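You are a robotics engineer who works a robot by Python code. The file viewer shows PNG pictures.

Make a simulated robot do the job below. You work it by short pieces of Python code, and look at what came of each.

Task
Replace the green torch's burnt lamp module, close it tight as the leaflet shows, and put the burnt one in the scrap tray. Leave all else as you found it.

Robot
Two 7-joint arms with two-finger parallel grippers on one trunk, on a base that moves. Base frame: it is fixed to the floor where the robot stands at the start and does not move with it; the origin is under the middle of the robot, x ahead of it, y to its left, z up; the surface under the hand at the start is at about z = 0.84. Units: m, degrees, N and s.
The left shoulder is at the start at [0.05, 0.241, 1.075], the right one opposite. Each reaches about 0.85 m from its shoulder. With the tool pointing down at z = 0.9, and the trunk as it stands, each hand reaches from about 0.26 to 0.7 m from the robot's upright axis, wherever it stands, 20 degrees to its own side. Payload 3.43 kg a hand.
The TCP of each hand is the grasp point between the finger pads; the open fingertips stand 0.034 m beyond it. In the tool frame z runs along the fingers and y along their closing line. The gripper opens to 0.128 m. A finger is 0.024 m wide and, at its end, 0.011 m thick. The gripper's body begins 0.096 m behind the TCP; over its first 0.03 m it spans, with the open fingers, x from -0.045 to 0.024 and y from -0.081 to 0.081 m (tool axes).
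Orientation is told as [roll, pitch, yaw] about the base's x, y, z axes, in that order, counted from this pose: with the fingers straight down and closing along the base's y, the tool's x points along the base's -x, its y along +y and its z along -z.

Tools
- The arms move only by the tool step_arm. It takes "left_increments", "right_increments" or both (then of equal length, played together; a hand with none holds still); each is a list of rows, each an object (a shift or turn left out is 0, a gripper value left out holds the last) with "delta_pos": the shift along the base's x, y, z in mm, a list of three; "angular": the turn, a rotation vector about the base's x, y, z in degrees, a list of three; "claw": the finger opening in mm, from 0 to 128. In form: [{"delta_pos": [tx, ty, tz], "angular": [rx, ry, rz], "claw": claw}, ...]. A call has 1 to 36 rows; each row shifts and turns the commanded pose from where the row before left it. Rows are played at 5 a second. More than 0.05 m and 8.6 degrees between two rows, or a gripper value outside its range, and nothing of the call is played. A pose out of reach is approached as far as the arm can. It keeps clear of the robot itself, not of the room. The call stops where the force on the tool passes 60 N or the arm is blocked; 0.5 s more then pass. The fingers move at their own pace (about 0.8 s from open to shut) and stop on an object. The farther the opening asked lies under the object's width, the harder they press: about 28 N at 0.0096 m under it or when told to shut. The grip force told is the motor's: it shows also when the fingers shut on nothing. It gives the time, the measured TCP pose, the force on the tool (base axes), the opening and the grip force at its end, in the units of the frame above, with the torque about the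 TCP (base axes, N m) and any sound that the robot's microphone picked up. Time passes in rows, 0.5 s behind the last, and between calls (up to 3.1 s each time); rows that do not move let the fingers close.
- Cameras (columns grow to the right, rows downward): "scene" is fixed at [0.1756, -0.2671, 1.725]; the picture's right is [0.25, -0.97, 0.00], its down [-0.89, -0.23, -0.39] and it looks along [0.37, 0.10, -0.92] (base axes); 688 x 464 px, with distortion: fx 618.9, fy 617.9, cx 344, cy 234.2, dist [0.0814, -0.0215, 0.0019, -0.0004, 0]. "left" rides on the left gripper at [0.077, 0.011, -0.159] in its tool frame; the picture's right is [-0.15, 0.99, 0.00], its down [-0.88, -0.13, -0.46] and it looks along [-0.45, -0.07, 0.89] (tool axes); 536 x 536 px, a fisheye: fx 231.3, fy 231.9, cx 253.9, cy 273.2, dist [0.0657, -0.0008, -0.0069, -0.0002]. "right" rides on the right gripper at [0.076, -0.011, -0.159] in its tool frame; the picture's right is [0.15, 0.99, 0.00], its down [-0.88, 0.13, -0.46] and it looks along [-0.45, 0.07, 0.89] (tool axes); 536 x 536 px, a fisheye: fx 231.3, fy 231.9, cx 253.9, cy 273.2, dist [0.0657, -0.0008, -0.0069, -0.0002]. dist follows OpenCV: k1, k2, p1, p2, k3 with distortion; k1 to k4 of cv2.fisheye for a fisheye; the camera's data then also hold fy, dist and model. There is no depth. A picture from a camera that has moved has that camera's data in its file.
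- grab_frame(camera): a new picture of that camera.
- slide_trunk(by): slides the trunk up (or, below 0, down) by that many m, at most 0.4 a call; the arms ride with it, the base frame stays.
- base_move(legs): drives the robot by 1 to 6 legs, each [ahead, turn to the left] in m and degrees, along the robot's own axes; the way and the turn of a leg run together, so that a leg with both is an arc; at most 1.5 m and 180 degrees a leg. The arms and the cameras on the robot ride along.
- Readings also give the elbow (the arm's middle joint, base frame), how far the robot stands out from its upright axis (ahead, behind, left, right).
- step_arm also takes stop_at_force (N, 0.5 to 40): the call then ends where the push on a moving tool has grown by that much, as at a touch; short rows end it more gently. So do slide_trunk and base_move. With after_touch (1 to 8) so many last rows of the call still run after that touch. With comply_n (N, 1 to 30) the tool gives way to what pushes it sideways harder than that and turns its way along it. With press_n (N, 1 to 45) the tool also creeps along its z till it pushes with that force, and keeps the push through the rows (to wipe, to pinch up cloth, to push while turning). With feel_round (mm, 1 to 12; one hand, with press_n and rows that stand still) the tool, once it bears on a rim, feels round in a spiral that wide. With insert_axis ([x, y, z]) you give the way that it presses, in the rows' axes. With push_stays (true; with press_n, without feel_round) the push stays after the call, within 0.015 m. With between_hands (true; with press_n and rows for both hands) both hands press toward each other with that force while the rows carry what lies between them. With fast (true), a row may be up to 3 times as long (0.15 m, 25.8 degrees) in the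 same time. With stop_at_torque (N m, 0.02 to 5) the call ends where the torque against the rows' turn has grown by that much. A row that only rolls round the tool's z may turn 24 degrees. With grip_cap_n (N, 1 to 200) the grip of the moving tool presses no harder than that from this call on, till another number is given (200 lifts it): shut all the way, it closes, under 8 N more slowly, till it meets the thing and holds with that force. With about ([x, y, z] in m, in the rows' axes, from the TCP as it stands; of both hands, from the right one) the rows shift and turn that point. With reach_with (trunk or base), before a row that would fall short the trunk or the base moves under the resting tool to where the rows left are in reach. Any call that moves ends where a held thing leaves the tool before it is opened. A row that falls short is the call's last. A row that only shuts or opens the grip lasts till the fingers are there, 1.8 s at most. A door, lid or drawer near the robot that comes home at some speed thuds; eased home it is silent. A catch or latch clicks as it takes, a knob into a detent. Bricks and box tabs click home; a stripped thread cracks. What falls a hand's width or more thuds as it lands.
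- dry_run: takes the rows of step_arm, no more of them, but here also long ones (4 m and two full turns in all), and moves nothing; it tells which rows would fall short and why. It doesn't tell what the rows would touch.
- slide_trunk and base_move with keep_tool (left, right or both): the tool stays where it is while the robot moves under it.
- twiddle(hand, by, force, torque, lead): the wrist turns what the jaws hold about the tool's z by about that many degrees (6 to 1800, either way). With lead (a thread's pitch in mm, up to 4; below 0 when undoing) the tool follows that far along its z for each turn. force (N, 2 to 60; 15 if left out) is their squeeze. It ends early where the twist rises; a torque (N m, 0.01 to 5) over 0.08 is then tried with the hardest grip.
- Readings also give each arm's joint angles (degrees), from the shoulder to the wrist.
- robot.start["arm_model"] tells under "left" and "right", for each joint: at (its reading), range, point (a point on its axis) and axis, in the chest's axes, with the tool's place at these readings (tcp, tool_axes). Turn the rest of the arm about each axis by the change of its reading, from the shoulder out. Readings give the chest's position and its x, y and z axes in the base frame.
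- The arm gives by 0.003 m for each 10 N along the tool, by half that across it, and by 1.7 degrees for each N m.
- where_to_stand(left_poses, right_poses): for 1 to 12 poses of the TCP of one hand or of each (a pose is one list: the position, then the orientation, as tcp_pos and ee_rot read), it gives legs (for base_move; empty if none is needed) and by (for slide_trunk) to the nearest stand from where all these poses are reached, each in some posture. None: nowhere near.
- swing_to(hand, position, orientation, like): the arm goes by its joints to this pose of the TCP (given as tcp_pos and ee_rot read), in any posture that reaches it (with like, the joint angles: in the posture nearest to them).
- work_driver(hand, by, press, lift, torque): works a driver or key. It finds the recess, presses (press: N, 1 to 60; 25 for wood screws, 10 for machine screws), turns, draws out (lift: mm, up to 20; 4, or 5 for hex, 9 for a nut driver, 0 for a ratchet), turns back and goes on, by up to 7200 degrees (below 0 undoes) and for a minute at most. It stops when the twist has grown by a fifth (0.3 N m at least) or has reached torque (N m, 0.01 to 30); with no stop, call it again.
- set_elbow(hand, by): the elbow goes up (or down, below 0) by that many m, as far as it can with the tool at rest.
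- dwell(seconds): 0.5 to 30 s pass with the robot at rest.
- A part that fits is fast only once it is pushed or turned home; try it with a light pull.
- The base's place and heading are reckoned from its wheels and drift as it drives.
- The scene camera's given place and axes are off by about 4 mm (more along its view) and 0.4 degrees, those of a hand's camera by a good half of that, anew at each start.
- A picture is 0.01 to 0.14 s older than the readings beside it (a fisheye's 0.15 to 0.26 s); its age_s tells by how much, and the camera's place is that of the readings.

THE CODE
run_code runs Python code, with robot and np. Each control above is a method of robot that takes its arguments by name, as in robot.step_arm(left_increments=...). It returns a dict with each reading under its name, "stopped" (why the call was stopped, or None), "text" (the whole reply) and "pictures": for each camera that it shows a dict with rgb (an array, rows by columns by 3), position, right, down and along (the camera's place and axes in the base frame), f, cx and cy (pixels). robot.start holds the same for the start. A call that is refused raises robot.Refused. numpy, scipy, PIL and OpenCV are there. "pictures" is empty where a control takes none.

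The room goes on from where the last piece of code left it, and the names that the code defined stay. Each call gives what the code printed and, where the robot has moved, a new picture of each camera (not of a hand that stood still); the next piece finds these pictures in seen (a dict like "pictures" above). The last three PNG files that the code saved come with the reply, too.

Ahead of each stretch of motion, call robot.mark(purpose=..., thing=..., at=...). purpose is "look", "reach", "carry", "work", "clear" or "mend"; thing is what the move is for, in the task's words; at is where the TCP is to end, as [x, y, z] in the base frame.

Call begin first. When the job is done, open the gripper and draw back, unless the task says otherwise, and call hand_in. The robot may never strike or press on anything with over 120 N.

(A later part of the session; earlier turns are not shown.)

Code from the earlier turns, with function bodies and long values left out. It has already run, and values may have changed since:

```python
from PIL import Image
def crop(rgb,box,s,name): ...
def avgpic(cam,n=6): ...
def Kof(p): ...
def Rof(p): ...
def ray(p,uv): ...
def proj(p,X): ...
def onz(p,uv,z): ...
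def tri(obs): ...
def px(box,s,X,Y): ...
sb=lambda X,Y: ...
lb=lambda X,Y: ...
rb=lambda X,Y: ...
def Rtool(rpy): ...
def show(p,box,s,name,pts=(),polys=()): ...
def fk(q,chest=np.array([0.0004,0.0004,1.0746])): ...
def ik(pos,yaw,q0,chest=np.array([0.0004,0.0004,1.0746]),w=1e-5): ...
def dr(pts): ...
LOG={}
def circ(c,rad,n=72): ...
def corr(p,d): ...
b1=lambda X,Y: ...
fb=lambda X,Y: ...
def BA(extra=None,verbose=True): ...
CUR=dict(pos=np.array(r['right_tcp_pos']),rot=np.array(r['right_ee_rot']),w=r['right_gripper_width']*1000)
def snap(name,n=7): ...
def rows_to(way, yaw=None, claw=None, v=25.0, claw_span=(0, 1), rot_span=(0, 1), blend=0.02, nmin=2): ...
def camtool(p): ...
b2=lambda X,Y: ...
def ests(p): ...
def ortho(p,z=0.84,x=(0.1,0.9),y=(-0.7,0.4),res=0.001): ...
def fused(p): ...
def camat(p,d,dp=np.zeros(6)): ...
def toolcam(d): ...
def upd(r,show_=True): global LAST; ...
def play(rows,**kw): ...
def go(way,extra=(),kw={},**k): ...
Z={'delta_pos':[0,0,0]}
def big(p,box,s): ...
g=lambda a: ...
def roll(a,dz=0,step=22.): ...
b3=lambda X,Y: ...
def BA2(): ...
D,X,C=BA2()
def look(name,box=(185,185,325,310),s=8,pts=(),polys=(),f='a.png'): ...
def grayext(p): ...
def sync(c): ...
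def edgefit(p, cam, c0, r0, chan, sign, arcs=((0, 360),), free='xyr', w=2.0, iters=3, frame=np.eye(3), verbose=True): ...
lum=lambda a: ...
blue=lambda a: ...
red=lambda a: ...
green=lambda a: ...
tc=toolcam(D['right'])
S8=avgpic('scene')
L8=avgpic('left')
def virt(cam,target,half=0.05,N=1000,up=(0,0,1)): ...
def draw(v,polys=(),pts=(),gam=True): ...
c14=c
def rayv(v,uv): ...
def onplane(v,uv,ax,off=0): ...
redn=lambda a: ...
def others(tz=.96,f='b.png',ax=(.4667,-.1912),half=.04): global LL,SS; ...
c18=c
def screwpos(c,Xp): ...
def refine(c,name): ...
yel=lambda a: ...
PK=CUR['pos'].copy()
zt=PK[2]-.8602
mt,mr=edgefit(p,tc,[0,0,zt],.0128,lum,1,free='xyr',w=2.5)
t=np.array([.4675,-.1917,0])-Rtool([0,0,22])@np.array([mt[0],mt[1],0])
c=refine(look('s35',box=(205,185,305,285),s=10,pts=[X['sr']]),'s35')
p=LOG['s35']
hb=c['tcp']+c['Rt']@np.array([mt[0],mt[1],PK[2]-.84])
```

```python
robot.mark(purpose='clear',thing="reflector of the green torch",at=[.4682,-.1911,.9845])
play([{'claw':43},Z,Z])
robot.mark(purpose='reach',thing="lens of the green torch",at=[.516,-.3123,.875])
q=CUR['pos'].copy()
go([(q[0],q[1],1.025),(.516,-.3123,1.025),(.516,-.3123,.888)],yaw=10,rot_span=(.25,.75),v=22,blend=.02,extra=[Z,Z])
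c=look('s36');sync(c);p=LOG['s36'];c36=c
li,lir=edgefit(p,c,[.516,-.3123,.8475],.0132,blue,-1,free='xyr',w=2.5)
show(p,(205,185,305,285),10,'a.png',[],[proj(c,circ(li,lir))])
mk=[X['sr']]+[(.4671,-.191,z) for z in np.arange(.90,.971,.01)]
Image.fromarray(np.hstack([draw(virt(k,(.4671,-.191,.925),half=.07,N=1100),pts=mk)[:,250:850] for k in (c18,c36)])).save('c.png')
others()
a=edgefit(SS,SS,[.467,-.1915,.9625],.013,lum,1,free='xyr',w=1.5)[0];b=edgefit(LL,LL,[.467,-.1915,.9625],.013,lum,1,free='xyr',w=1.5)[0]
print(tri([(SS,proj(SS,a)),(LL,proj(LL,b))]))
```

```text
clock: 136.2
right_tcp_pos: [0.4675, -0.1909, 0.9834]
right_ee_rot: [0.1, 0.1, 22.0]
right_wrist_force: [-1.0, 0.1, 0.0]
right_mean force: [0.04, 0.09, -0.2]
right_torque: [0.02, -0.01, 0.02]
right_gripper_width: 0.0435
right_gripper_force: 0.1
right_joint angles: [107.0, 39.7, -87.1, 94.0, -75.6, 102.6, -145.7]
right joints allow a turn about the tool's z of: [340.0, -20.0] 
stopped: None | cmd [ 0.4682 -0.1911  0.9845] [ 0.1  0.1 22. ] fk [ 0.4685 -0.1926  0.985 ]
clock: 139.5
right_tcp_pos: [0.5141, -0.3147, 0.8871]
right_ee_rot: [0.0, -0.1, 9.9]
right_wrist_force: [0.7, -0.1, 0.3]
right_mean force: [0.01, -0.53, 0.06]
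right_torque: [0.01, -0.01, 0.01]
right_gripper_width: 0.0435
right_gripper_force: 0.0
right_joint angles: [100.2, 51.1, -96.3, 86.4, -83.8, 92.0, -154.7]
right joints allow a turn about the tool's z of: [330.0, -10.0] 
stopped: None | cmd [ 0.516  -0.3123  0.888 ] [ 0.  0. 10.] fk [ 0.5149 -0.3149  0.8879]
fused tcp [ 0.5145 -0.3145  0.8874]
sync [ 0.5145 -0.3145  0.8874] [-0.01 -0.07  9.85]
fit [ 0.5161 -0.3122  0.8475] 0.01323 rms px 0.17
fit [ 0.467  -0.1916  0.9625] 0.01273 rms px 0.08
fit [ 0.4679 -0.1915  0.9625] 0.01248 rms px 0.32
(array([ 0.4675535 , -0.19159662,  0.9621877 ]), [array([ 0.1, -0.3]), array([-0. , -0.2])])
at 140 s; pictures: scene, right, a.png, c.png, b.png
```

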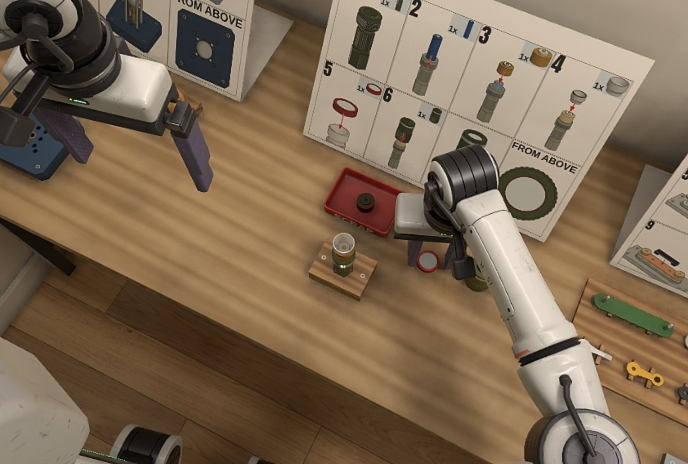

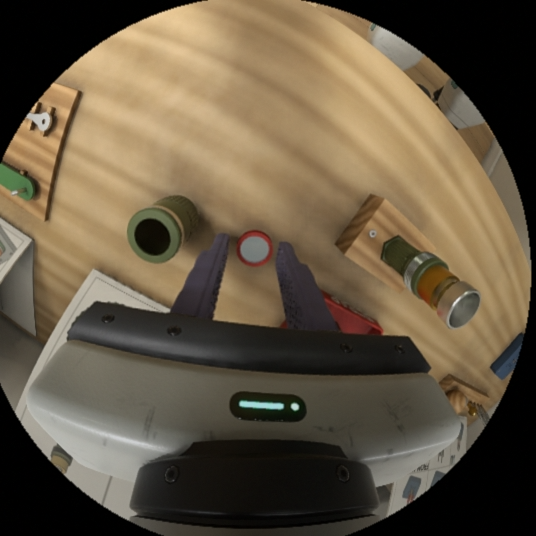

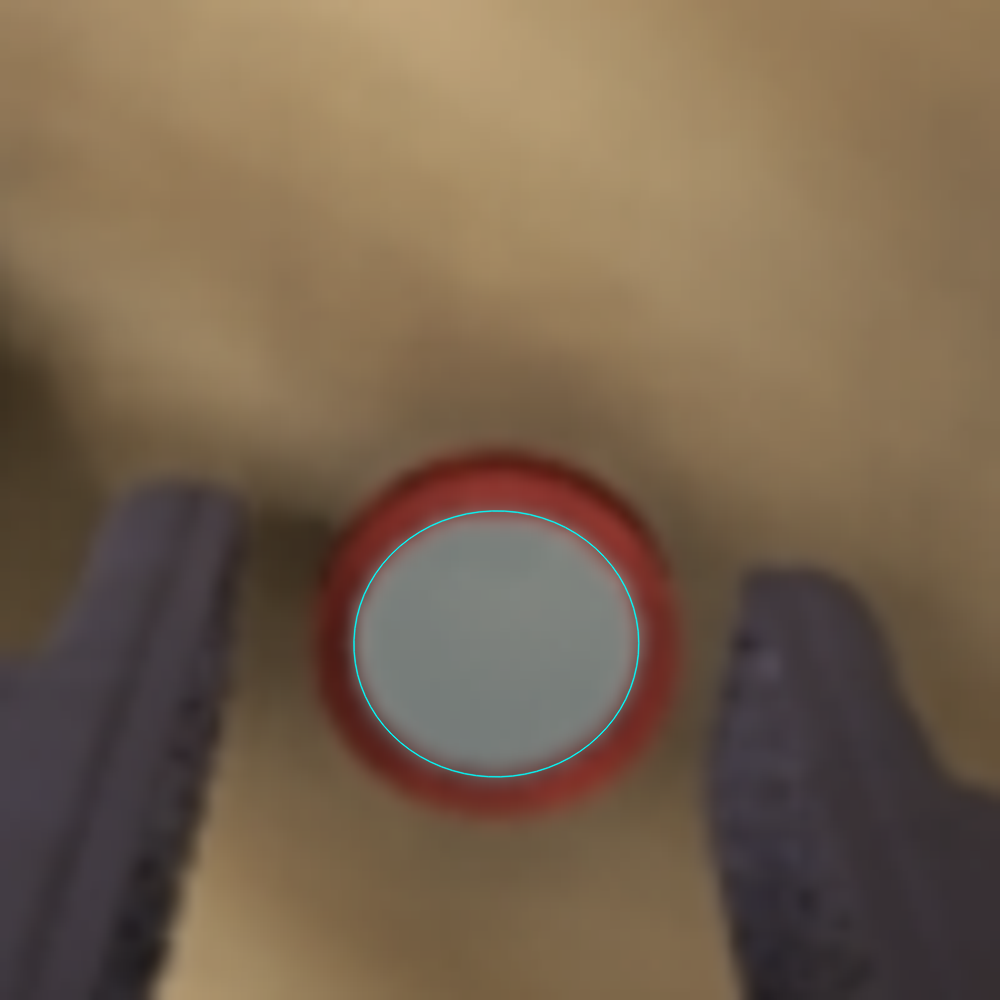

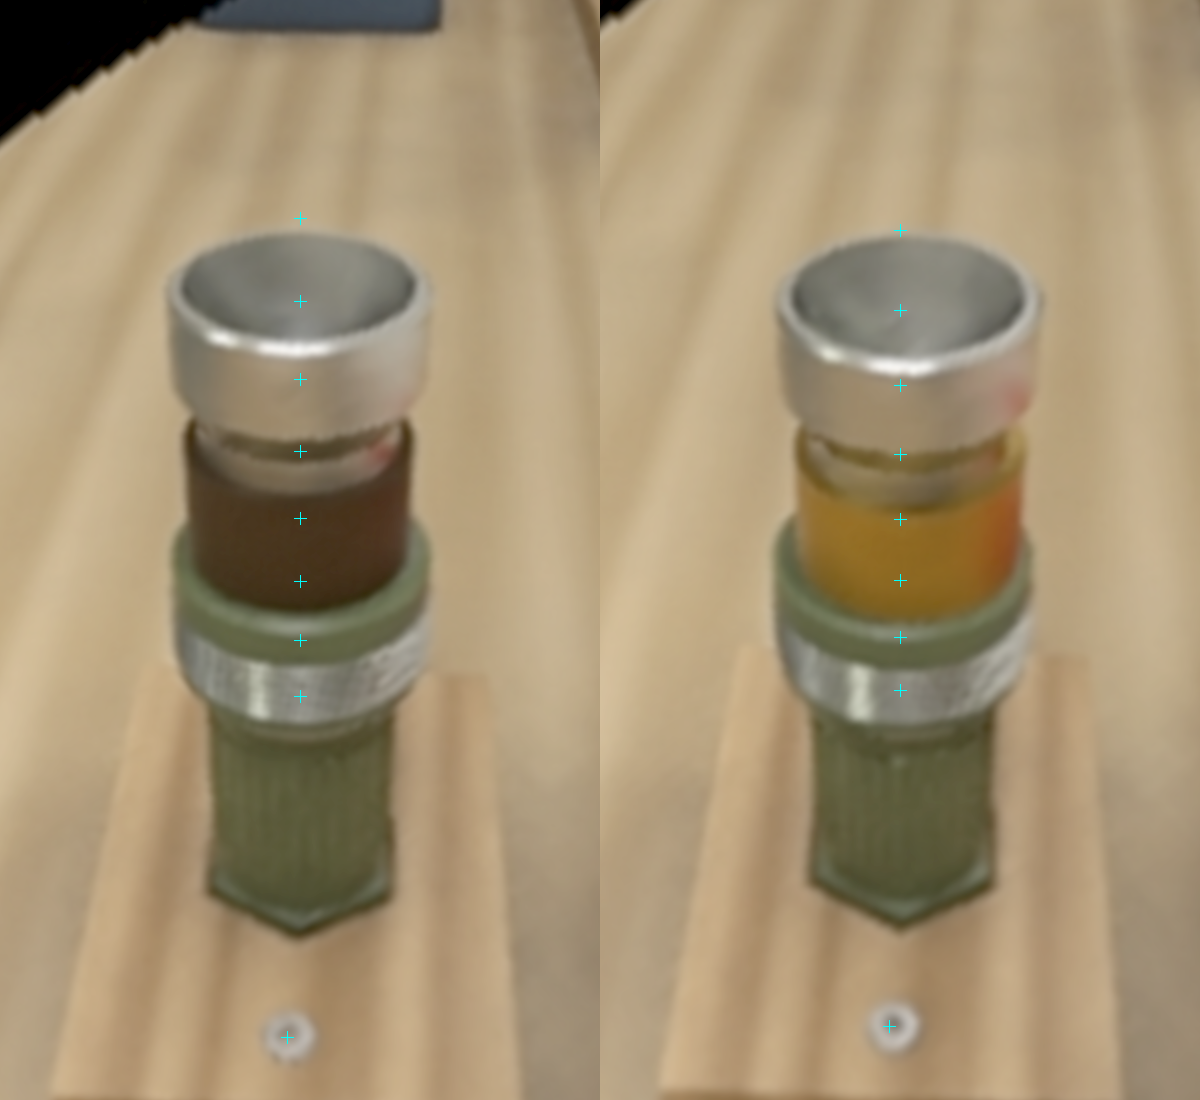

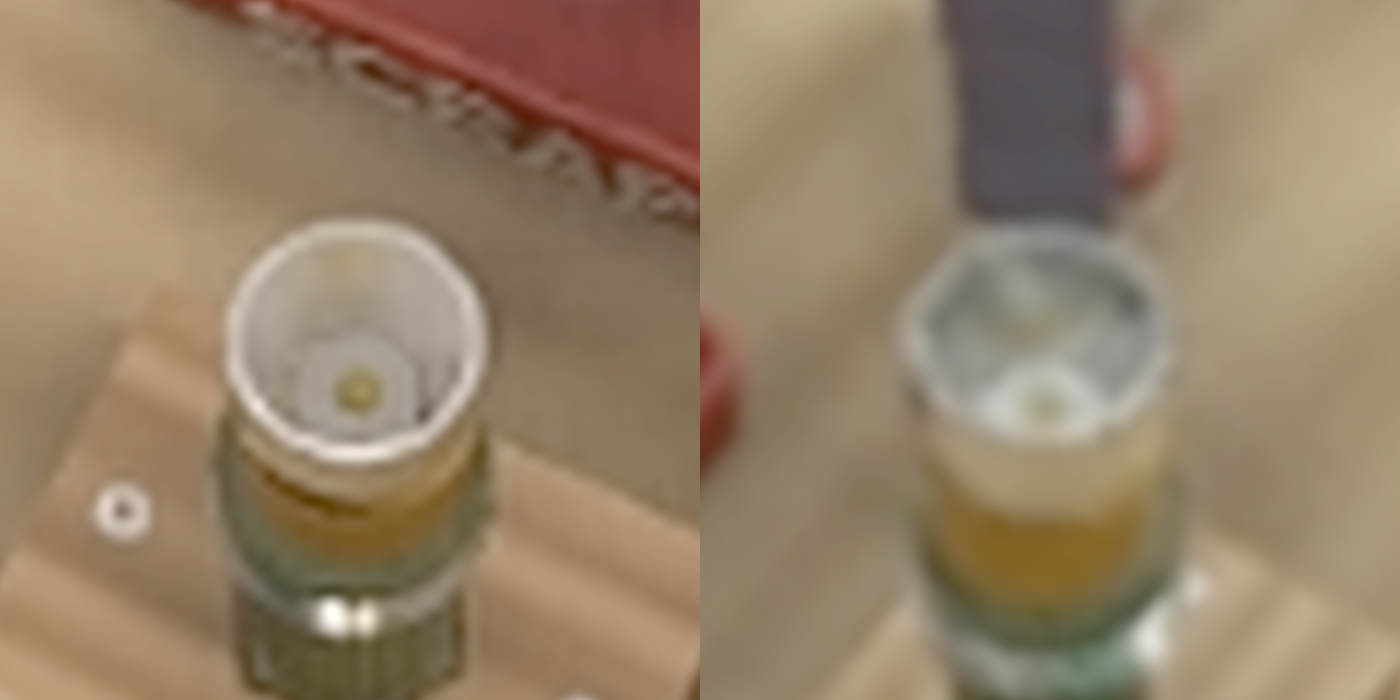

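```python
go([(.5158,-.3126,.8755)],v=4,claw=39,extra=[Z,{'claw':0},Z,Z],kw=dict(grip_cap_n=9))
c=look('s37',box=(205,185,305,285),s=10,f='c.png');sync(c);p=LOG['s37'];PK=CUR['pos'].copy()
zt=PK[2]-.8475
mt,mr=edgefit(p,tc,[0,0,zt],.0132,blue,-1,free='xyr',w=2.5)
assert 0.032<LAST['right_gripper_width']<0.035 and np.abs(mt[:2]).max()<.003 and PK[2]<.8775
robot.mark(purpose='carry',thing="lens of the green torch",at=[.4674,-.1913,.994])
t=np.array([.4672,-.1918,0])-Rtool([0,0,22])@np.array([mt[0],mt[1],0])
go([(PK[0],PK[1],1.022),(t[0],t[1],1.022),(t[0],t[1],1.004)],yaw=22,rot_span=(.35,.85),v=20,blend=.04,extra=[Z,Z])
c=refine(look('s38',box=(205,185,305,285),s=10,pts=[X['sr']]),'s38');sync(c);p=LOG['s38']
mt2,mr=edgefit(p,tc,[0,0,zt],.0132,blue,-1,free='xyr',w=2.5)
print('lens top',(c['tcp']+c['Rt']@mt2).round(4))
others(tz=.965,half=.04)
```

```text
clock: 141.9
right_tcp_pos: [0.5162, -0.3118, 0.8765]
right_ee_rot: [-0.1, 0.0, 9.9]
right_wrist_force: [-0.8, 0.1, -0.2]
right_mean force: [0.12, 0.11, 0.11]
right_torque: [-0.02, -0.04, 0.02]
right_gripper_width: 0.0331
right_gripper_force: 8.3
right_joint angles: [99.0, 50.6, -96.5, 86.1, -84.4, 90.8, -154.6]
right joints allow a turn about the tool's z of: [330.0, -10.0] 
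stopped: None | cmd [ 0.5158 -0.3126  0.8755] [-0.  -0.1  9.9] fk [ 0.5173 -0.3122  0.8773]
fused tcp [ 0.5169 -0.3121  0.8772]
sync [ 0.5169 -0.3121  0.8772] [-0.05 -0.01  9.84]
fit [0.0008 0.0001 0.0297] 0.01331 rms px 0.15
clock: 145.2
right_tcp_pos: [0.4656, -0.1907, 1.004]
right_ee_rot: [-0.1, 0.1, 22.1]
right_wrist_force: [0.6, 0.6, 1.2]
right_mean force: [-0.26, 0.0, -0.42]
right_torque: [0.04, 0.01, 0.0]
right_gripper_width: 0.0333
right_gripper_force: 7.4
right_joint angles: [111.3, 38.8, -89.8, 92.5, -72.5, 102.8, -146.5]
right joints allow a turn about the tool's z of: [340.0, -20.0] 
stopped: None | cmd [ 0.468  -0.1915  1.004 ] [ 0.  0. 22.] fk [ 0.4669 -0.1912  1.004 ]
fused tcp [ 0.4663 -0.1909  1.0042]
screw correction mm [0.15 0.92 0.  ]
sync [ 0.4664 -0.1901  1.0042] [-0.08  0.15 22.18]
fit [0.0009 0.0001 0.0297] 0.01324 rms px 0.19
lens top [ 0.4655 -0.1904  0.9745]
at 145 s; pictures: scene, right, c.png, a.png, b.png
```

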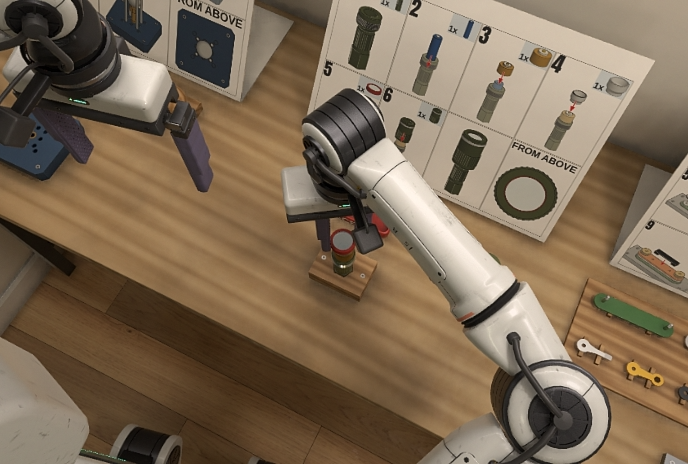

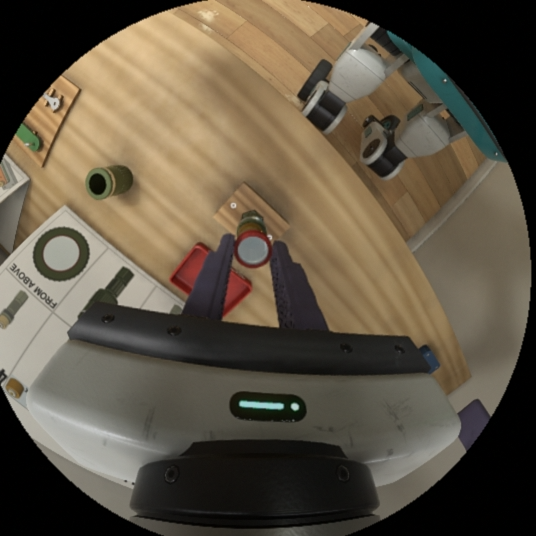

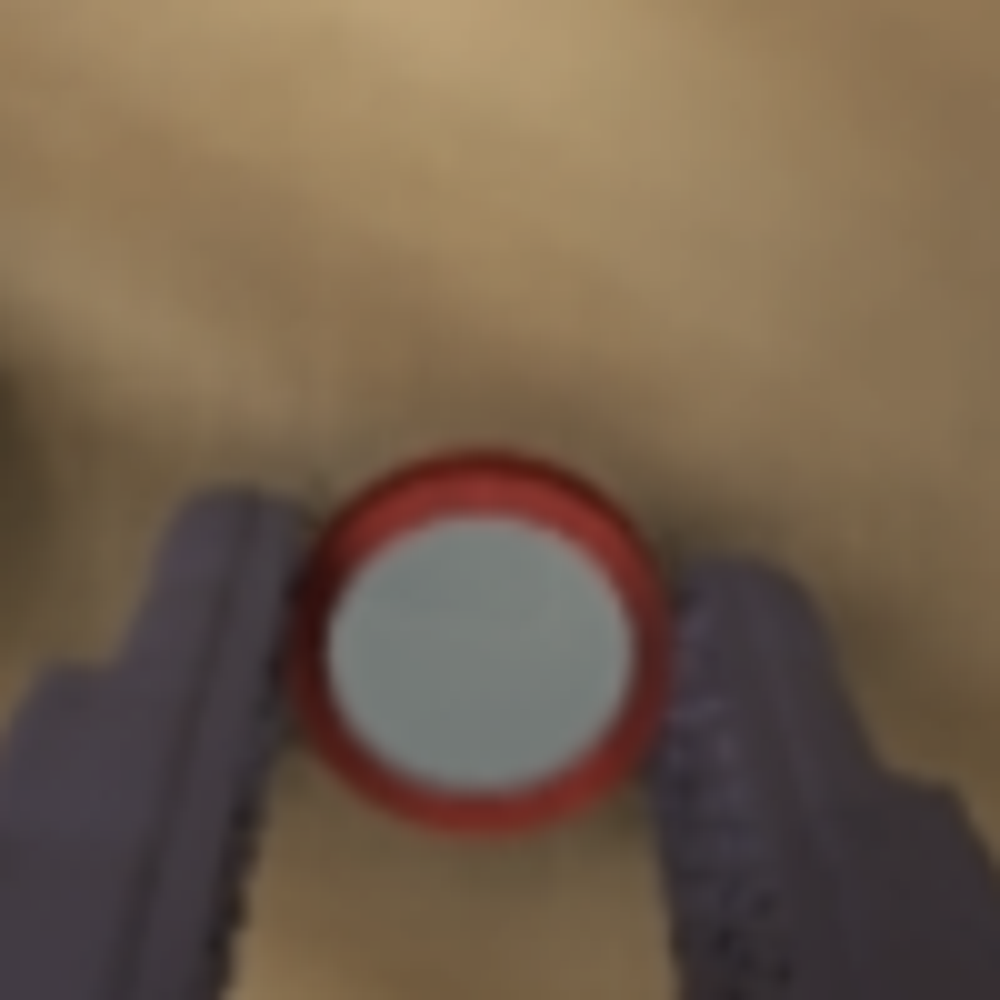

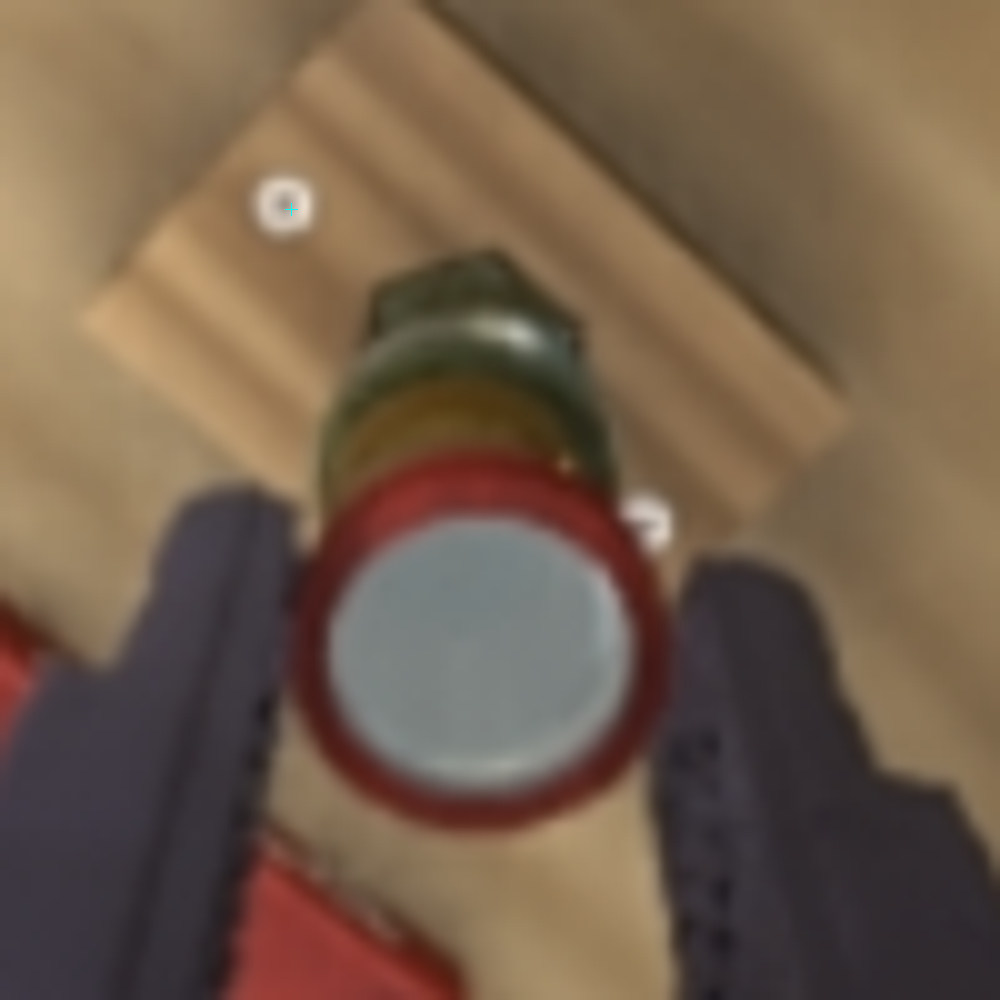

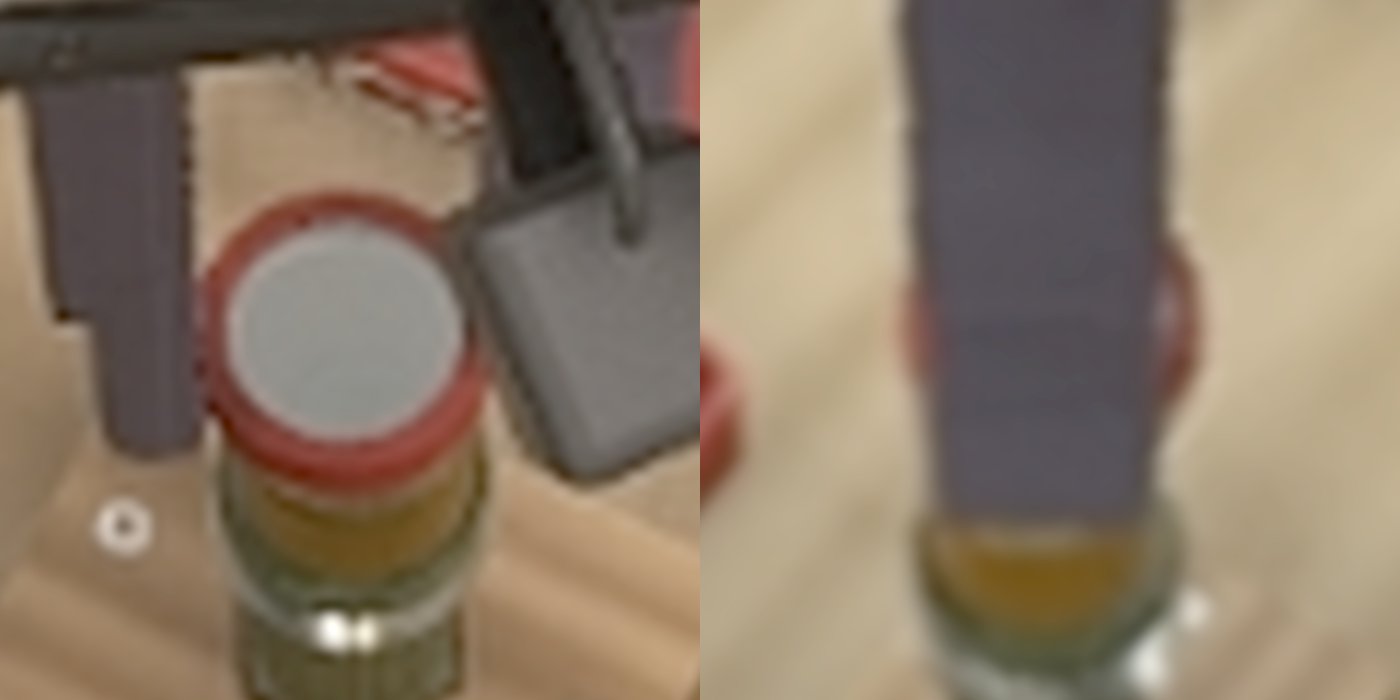

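```python
r=play([{'delta_pos':[.75,-.3,-1.2]},{'delta_pos':[.7,-.3,-1.2]},Z])
c=refine(look('s39',box=(205,185,305,285),s=10,pts=[X['sr']]),'s39');sync(c);p=LOG['s39']
mt2,mr=edgefit(p,tc,[0,0,zt],.0132,blue,-1,free='xyr',w=2.5)
print('lens top',(c['tcp']+c['Rt']@mt2).round(4))
others(tz=.965,half=.04)
```

```text
clock: 145.9
right_tcp_pos: [0.4688, -0.1919, 1.0006]
right_ee_rot: [0.0, 0.1, 22.1]
right_wrist_force: [-0.3, -0.1, -0.4]
right_torque: [0.01, 0.01, 0.0]
right_gripper_width: 0.0333
right_gripper_force: 7.7
right_joint angles: [111.0, 38.9, -89.9, 92.3, -72.8, 102.6, -146.8]
right joints allow a turn about the tool's z of: [340.0, -20.0] 
stopped: None | cmd [ 0.4678 -0.1907  1.0018] [-0.1  0.2 22.2] fk [ 0.4687 -0.1925  1.0016]
fused tcp [ 0.469  -0.192   1.0014]
screw correction mm [-0.89  1.48  0.  ]
sync [ 0.4682 -0.1907  1.0014] [-2.000e-02  1.300e-01  2.211e+01]
fit [0.0009 0.     0.0297] 0.01326 rms px 0.2
lens top [ 0.4673 -0.191   0.9716]
at 146 s; pictures: scene, a.png, b.png
```

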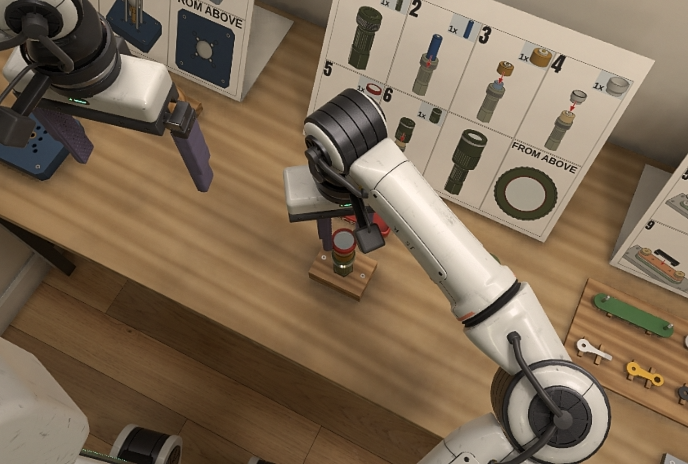

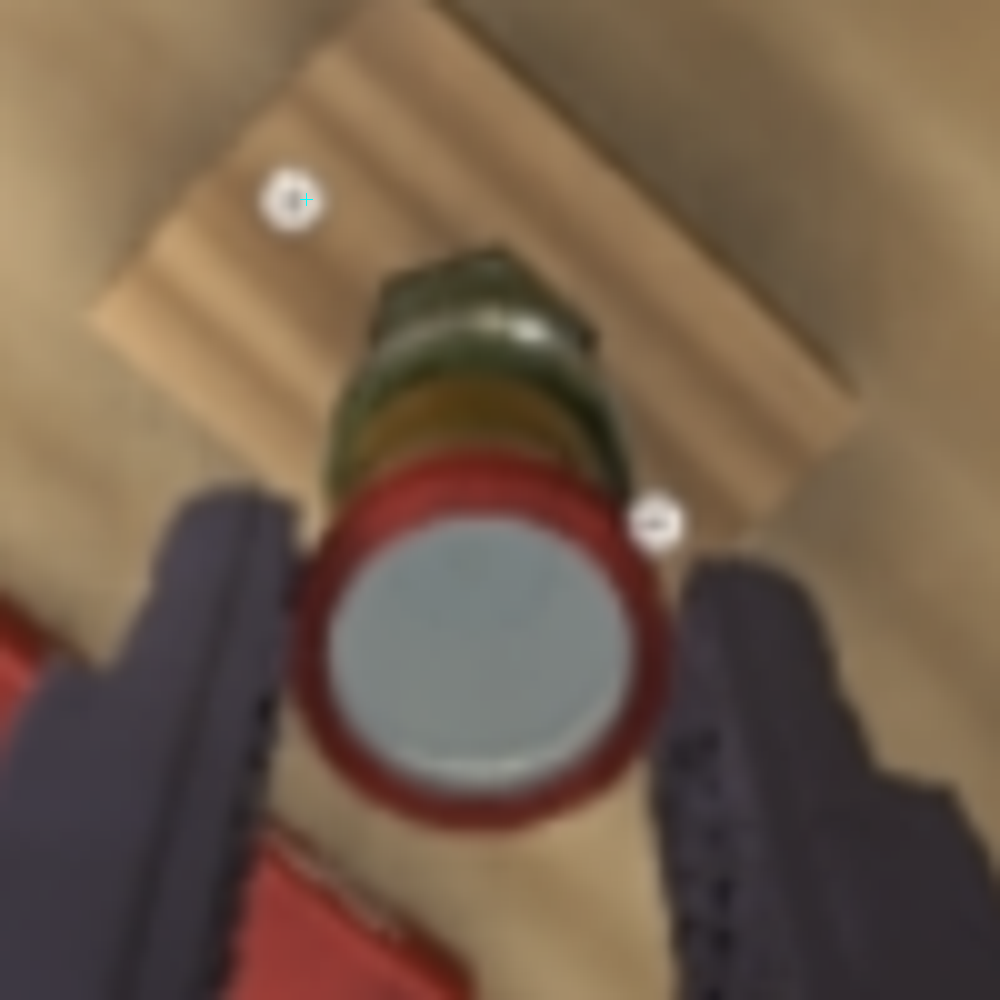

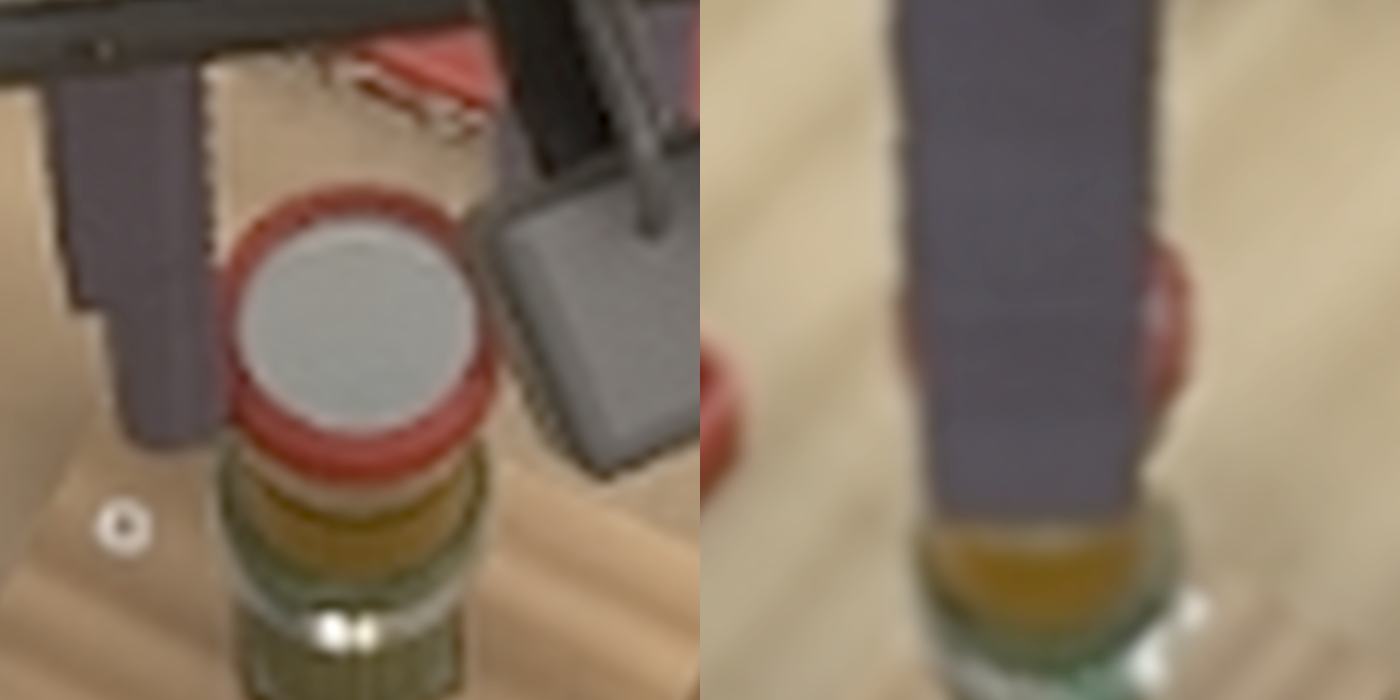

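```python
r=play([{'delta_pos':[.1,.2,-1]}]+[{'delta_pos':[0,0,-1]}]*8,stop_at_force=2)
upd(robot.dwell(seconds=.5))
c=refine(look('s40',box=(205,185,305,285),s=10,pts=[X['sr']]),'s40');sync(c);p=LOG['s40']
mt2,mr=edgefit(p,tc,[0,0,zt],.0132,blue,-1,free='xyr',w=2.5)
print('lens top',(c['tcp']+c['Rt']@mt2).round(4))
others(tz=.96,half=.04)
```

```text
clock: 148.0
right_tcp_pos: [0.4691, -0.1925, 0.9967]
right_ee_rot: [-0.1, 0.1, 22.1]
right_wrist_force: [-0.6, -0.9, -0.4]
right_torque: [0.01, -0.04, 0.01]
right_gripper_width: 0.0333
right_gripper_force: 7.5
right_joint angles: [110.4, 39.0, -90.0, 92.7, -73.3, 102.1, -146.6]
right joints allow a turn about the tool's z of: [340.0, -20.0]
stopped in row 8 (right hand): the force on the tool changed by as much as was asked; the commanded pose now lies on the row's line, as far along as the tool got 
stopped: stopped in row 8 (right hand): the force on the tool changed by as much as was asked; the commanded pose now lies on the row's line, as far along as the tool got | cmd [ 0.4683 -0.1905  0.9924] [-0.   0.1 22.1] fk [ 0.4692 -0.1922  0.9962]
clock: 148.5
right_tcp_pos: [0.4691, -0.1926, 0.9967]
right_ee_rot: [-0.1, 0.1, 22.1]
right_wrist_force: [-0.5, -0.2, 0.2]
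right_mean force: [-0.44, 0.16, -0.32]
right_torque: [0.05, 0.02, 0.01]
right_gripper_width: 0.0333
right_gripper_force: 8.0
right_joint angles: [110.4, 39.0, -90.0, 92.7, -73.3, 102.1, -146.6] 
stopped: None | cmd [ 0.4683 -0.1905  0.9924] [-0.   0.1 22.1] fk [ 0.4692 -0.1922  0.9962]
fused tcp [ 0.4695 -0.1923  0.9962]
screw correction mm [-0.83  1.64  0.  ]
sync [ 0.4687 -0.1908  0.9962] [-0.07  0.15 22.11]
fit [0.0008 0.0001 0.0297] 0.01329 rms px 0.15
lens top [ 0.4679 -0.1911  0.9665]
at 148 s; pictures: scene, right, a.png, b.png
```

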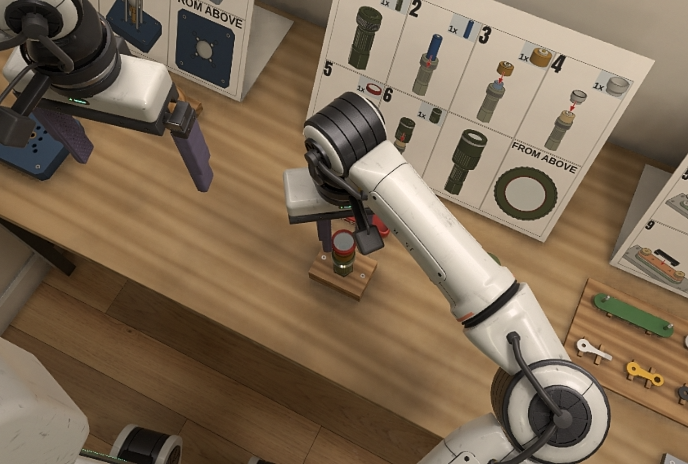

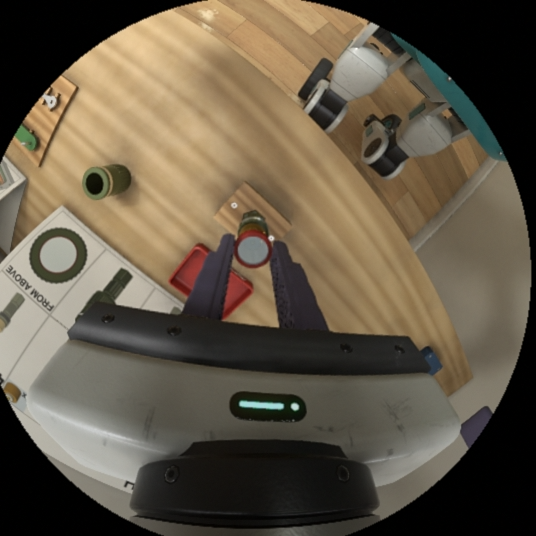

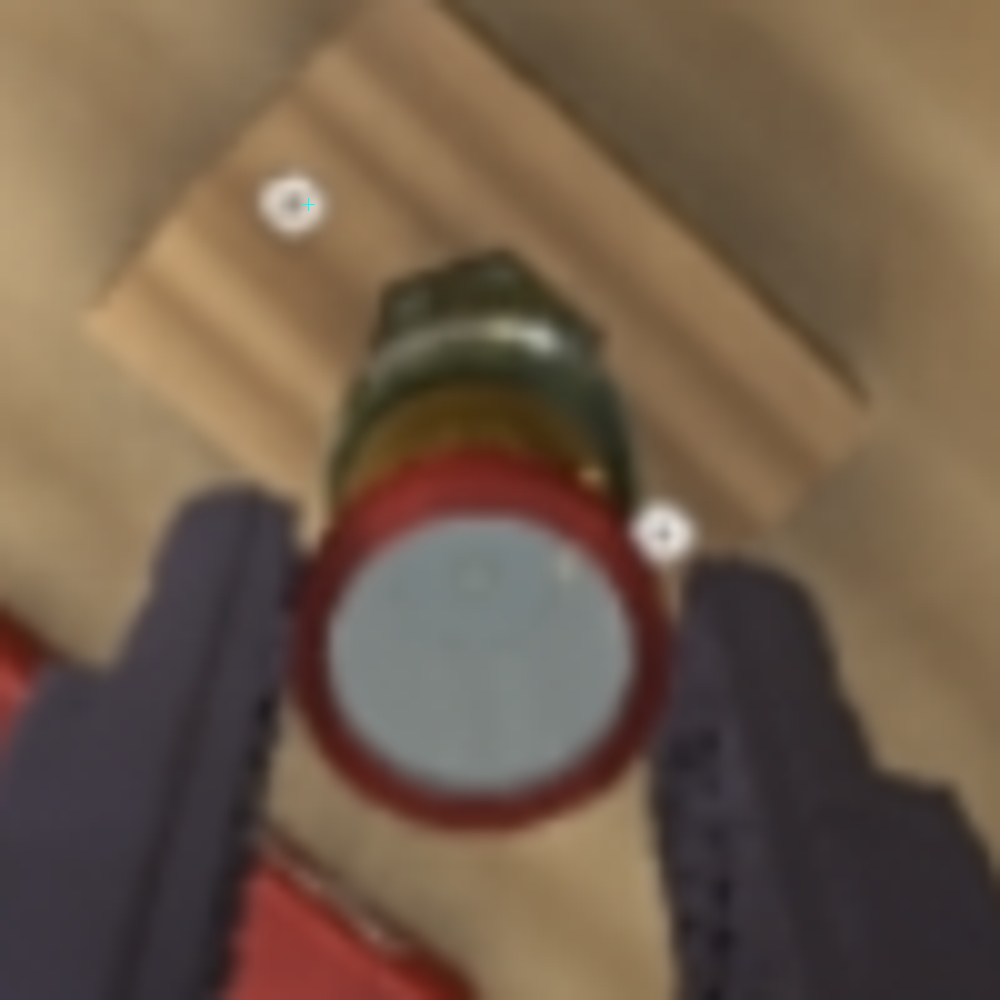

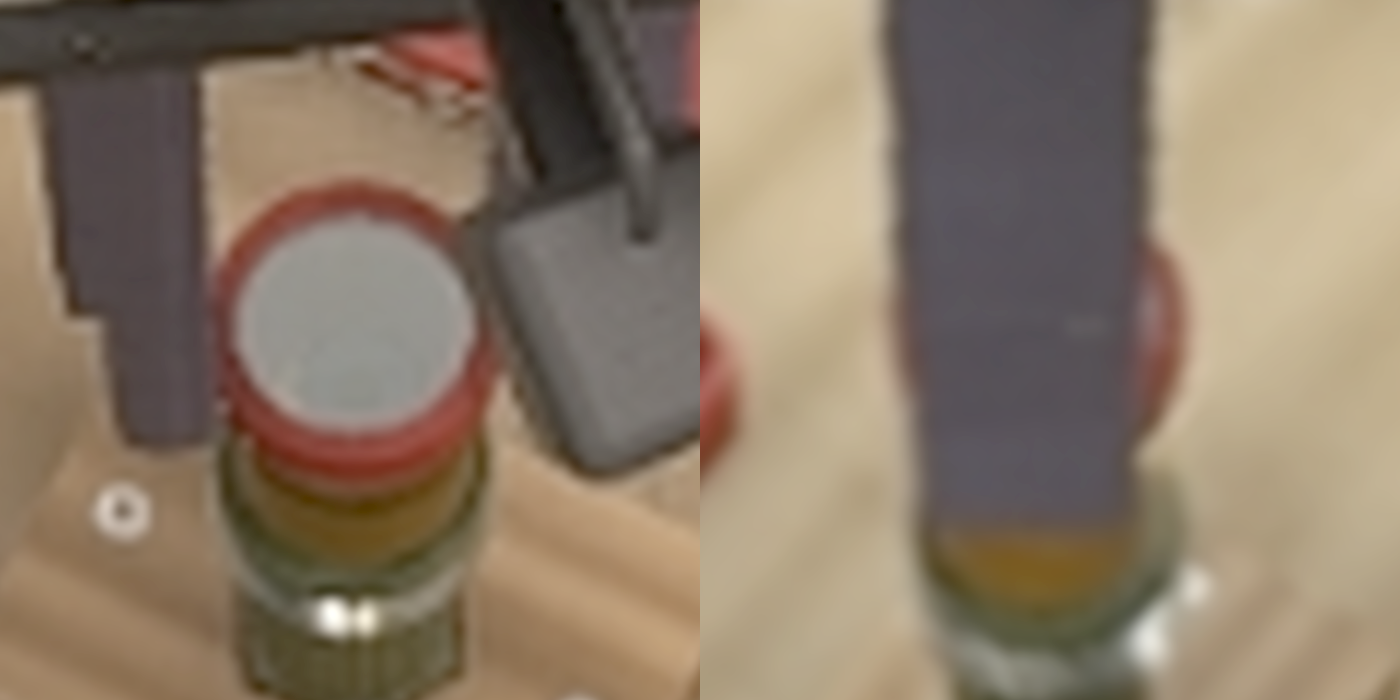

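```python
robot.mark(purpose='clear',thing="lens of the green torch",at=[.4687,-.1908,.996])
play([{'claw':52},Z,Z])
robot.mark(purpose='reach',thing="green torch's head",at=[.5092,-.3894,.898])
q=CUR['pos'].copy()
go([(q[0],q[1],1.028),(.5098,-.388,1.028),(.5098,-.388,.943)],yaw=5,rot_span=(.25,.75),v=22,blend=.02,extra=[Z,Z])
c=look('s41');sync(c);p=LOG['s41'];c41=c
li,lir=edgefit(p,c,[.5092,-.3894,.9005],.0136,green,1,free='xyr',w=2.5)
show(p,(205,185,305,285),10,'a.png',[],[proj(c,circ(li,lir))])
Image.fromarray(np.hstack([draw(virt(k,(.4671,-.191,.925),half=.07,N=1100),pts=mk)[:,250:850] for k in (c14,c41)])).save('c.png')
others()
for s_,l_ in ((cs8:=corr(S8,D['scene']),corr(L8,D['left'])),(SS,LL)):
    a=edgefit(s_,s_,[.467,-.1915,.966],.013,blue,-1,free='xyr',w=1.5)[0];b=edgefit(l_,l_,[.467,-.1915,.966],.013,blue,-1,free='xyr',w=1.5)[0]
    print(tri([(s_,proj(s_,a)),(l_,proj(l_,b))]))
```

```text
clock: 149.7
right_tcp_pos: [0.4692, -0.1926, 0.9967]
right_ee_rot: [-0.1, 0.1, 22.1]
right_wrist_force: [-0.3, -0.6, 0.0]
right_mean force: [0.19, 0.36, 0.13]
right_torque: [0.0, 0.02, 0.02]
right_gripper_width: 0.052
right_gripper_force: 0.0
right_joint angles: [110.4, 39.0, -90.0, 92.7, -73.3, 102.1, -146.6]
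right joints allow a turn about the tool's z of: [340.0, -20.0] 
stopped: None | cmd [ 0.4687 -0.1908  0.9962] [-0.1  0.1 22.1] fk [ 0.4692 -0.1922  0.9962]
clock: 152.9
right_tcp_pos: [0.5112, -0.3877, 0.942]
right_ee_rot: [0.2, -0.1, 4.9]
right_wrist_force: [-1.1, 0.0, -0.1]
right_mean force: [0.3, -0.48, -0.54]
right_torque: [-0.01, -0.01, -0.01]
right_gripper_width: 0.052
right_gripper_force: 0.0
right_joint angles: [104.3, 56.6, -92.6, 79.6, -83.7, 100.3, -161.4]
right joints allow a turn about the tool's z of: [330.0, -10.0] 
stopped: None | cmd [ 0.5098 -0.388   0.943 ] [0. 0. 5.] fk [ 0.5114 -0.3887  0.9438]
fused tcp [ 0.5113 -0.3883  0.9432]
sync [ 0.5113 -0.3883  0.9432] [ 0.24 -0.18  4.9 ]
fit [ 0.5097 -0.39    0.9005] 0.01365 rms px 0.11
fit [ 0.4657 -0.1912  0.966 ] 0.01278 rms px 0.23
fit [ 0.4657 -0.1893  0.966 ] 0.01369 rms px 0.23
(array([ 0.46650831, -0.1909613 ,  0.96364957]), [array([-0. ,  0.1]), array([0. , 0.1])])
fit [ 0.4671 -0.1915  0.966 ] 0.01286 rms px 0.22
fit [ 0.4678 -0.1896  0.966 ] 0.01323 rms px 0.22
(array([ 0.46829954, -0.19125239,  0.96347674]), [array([ 0.1, -0.2]), array([-0. , -0.1])])
at 153 s; pictures: scene, right, a.png, c.png, b.png
```

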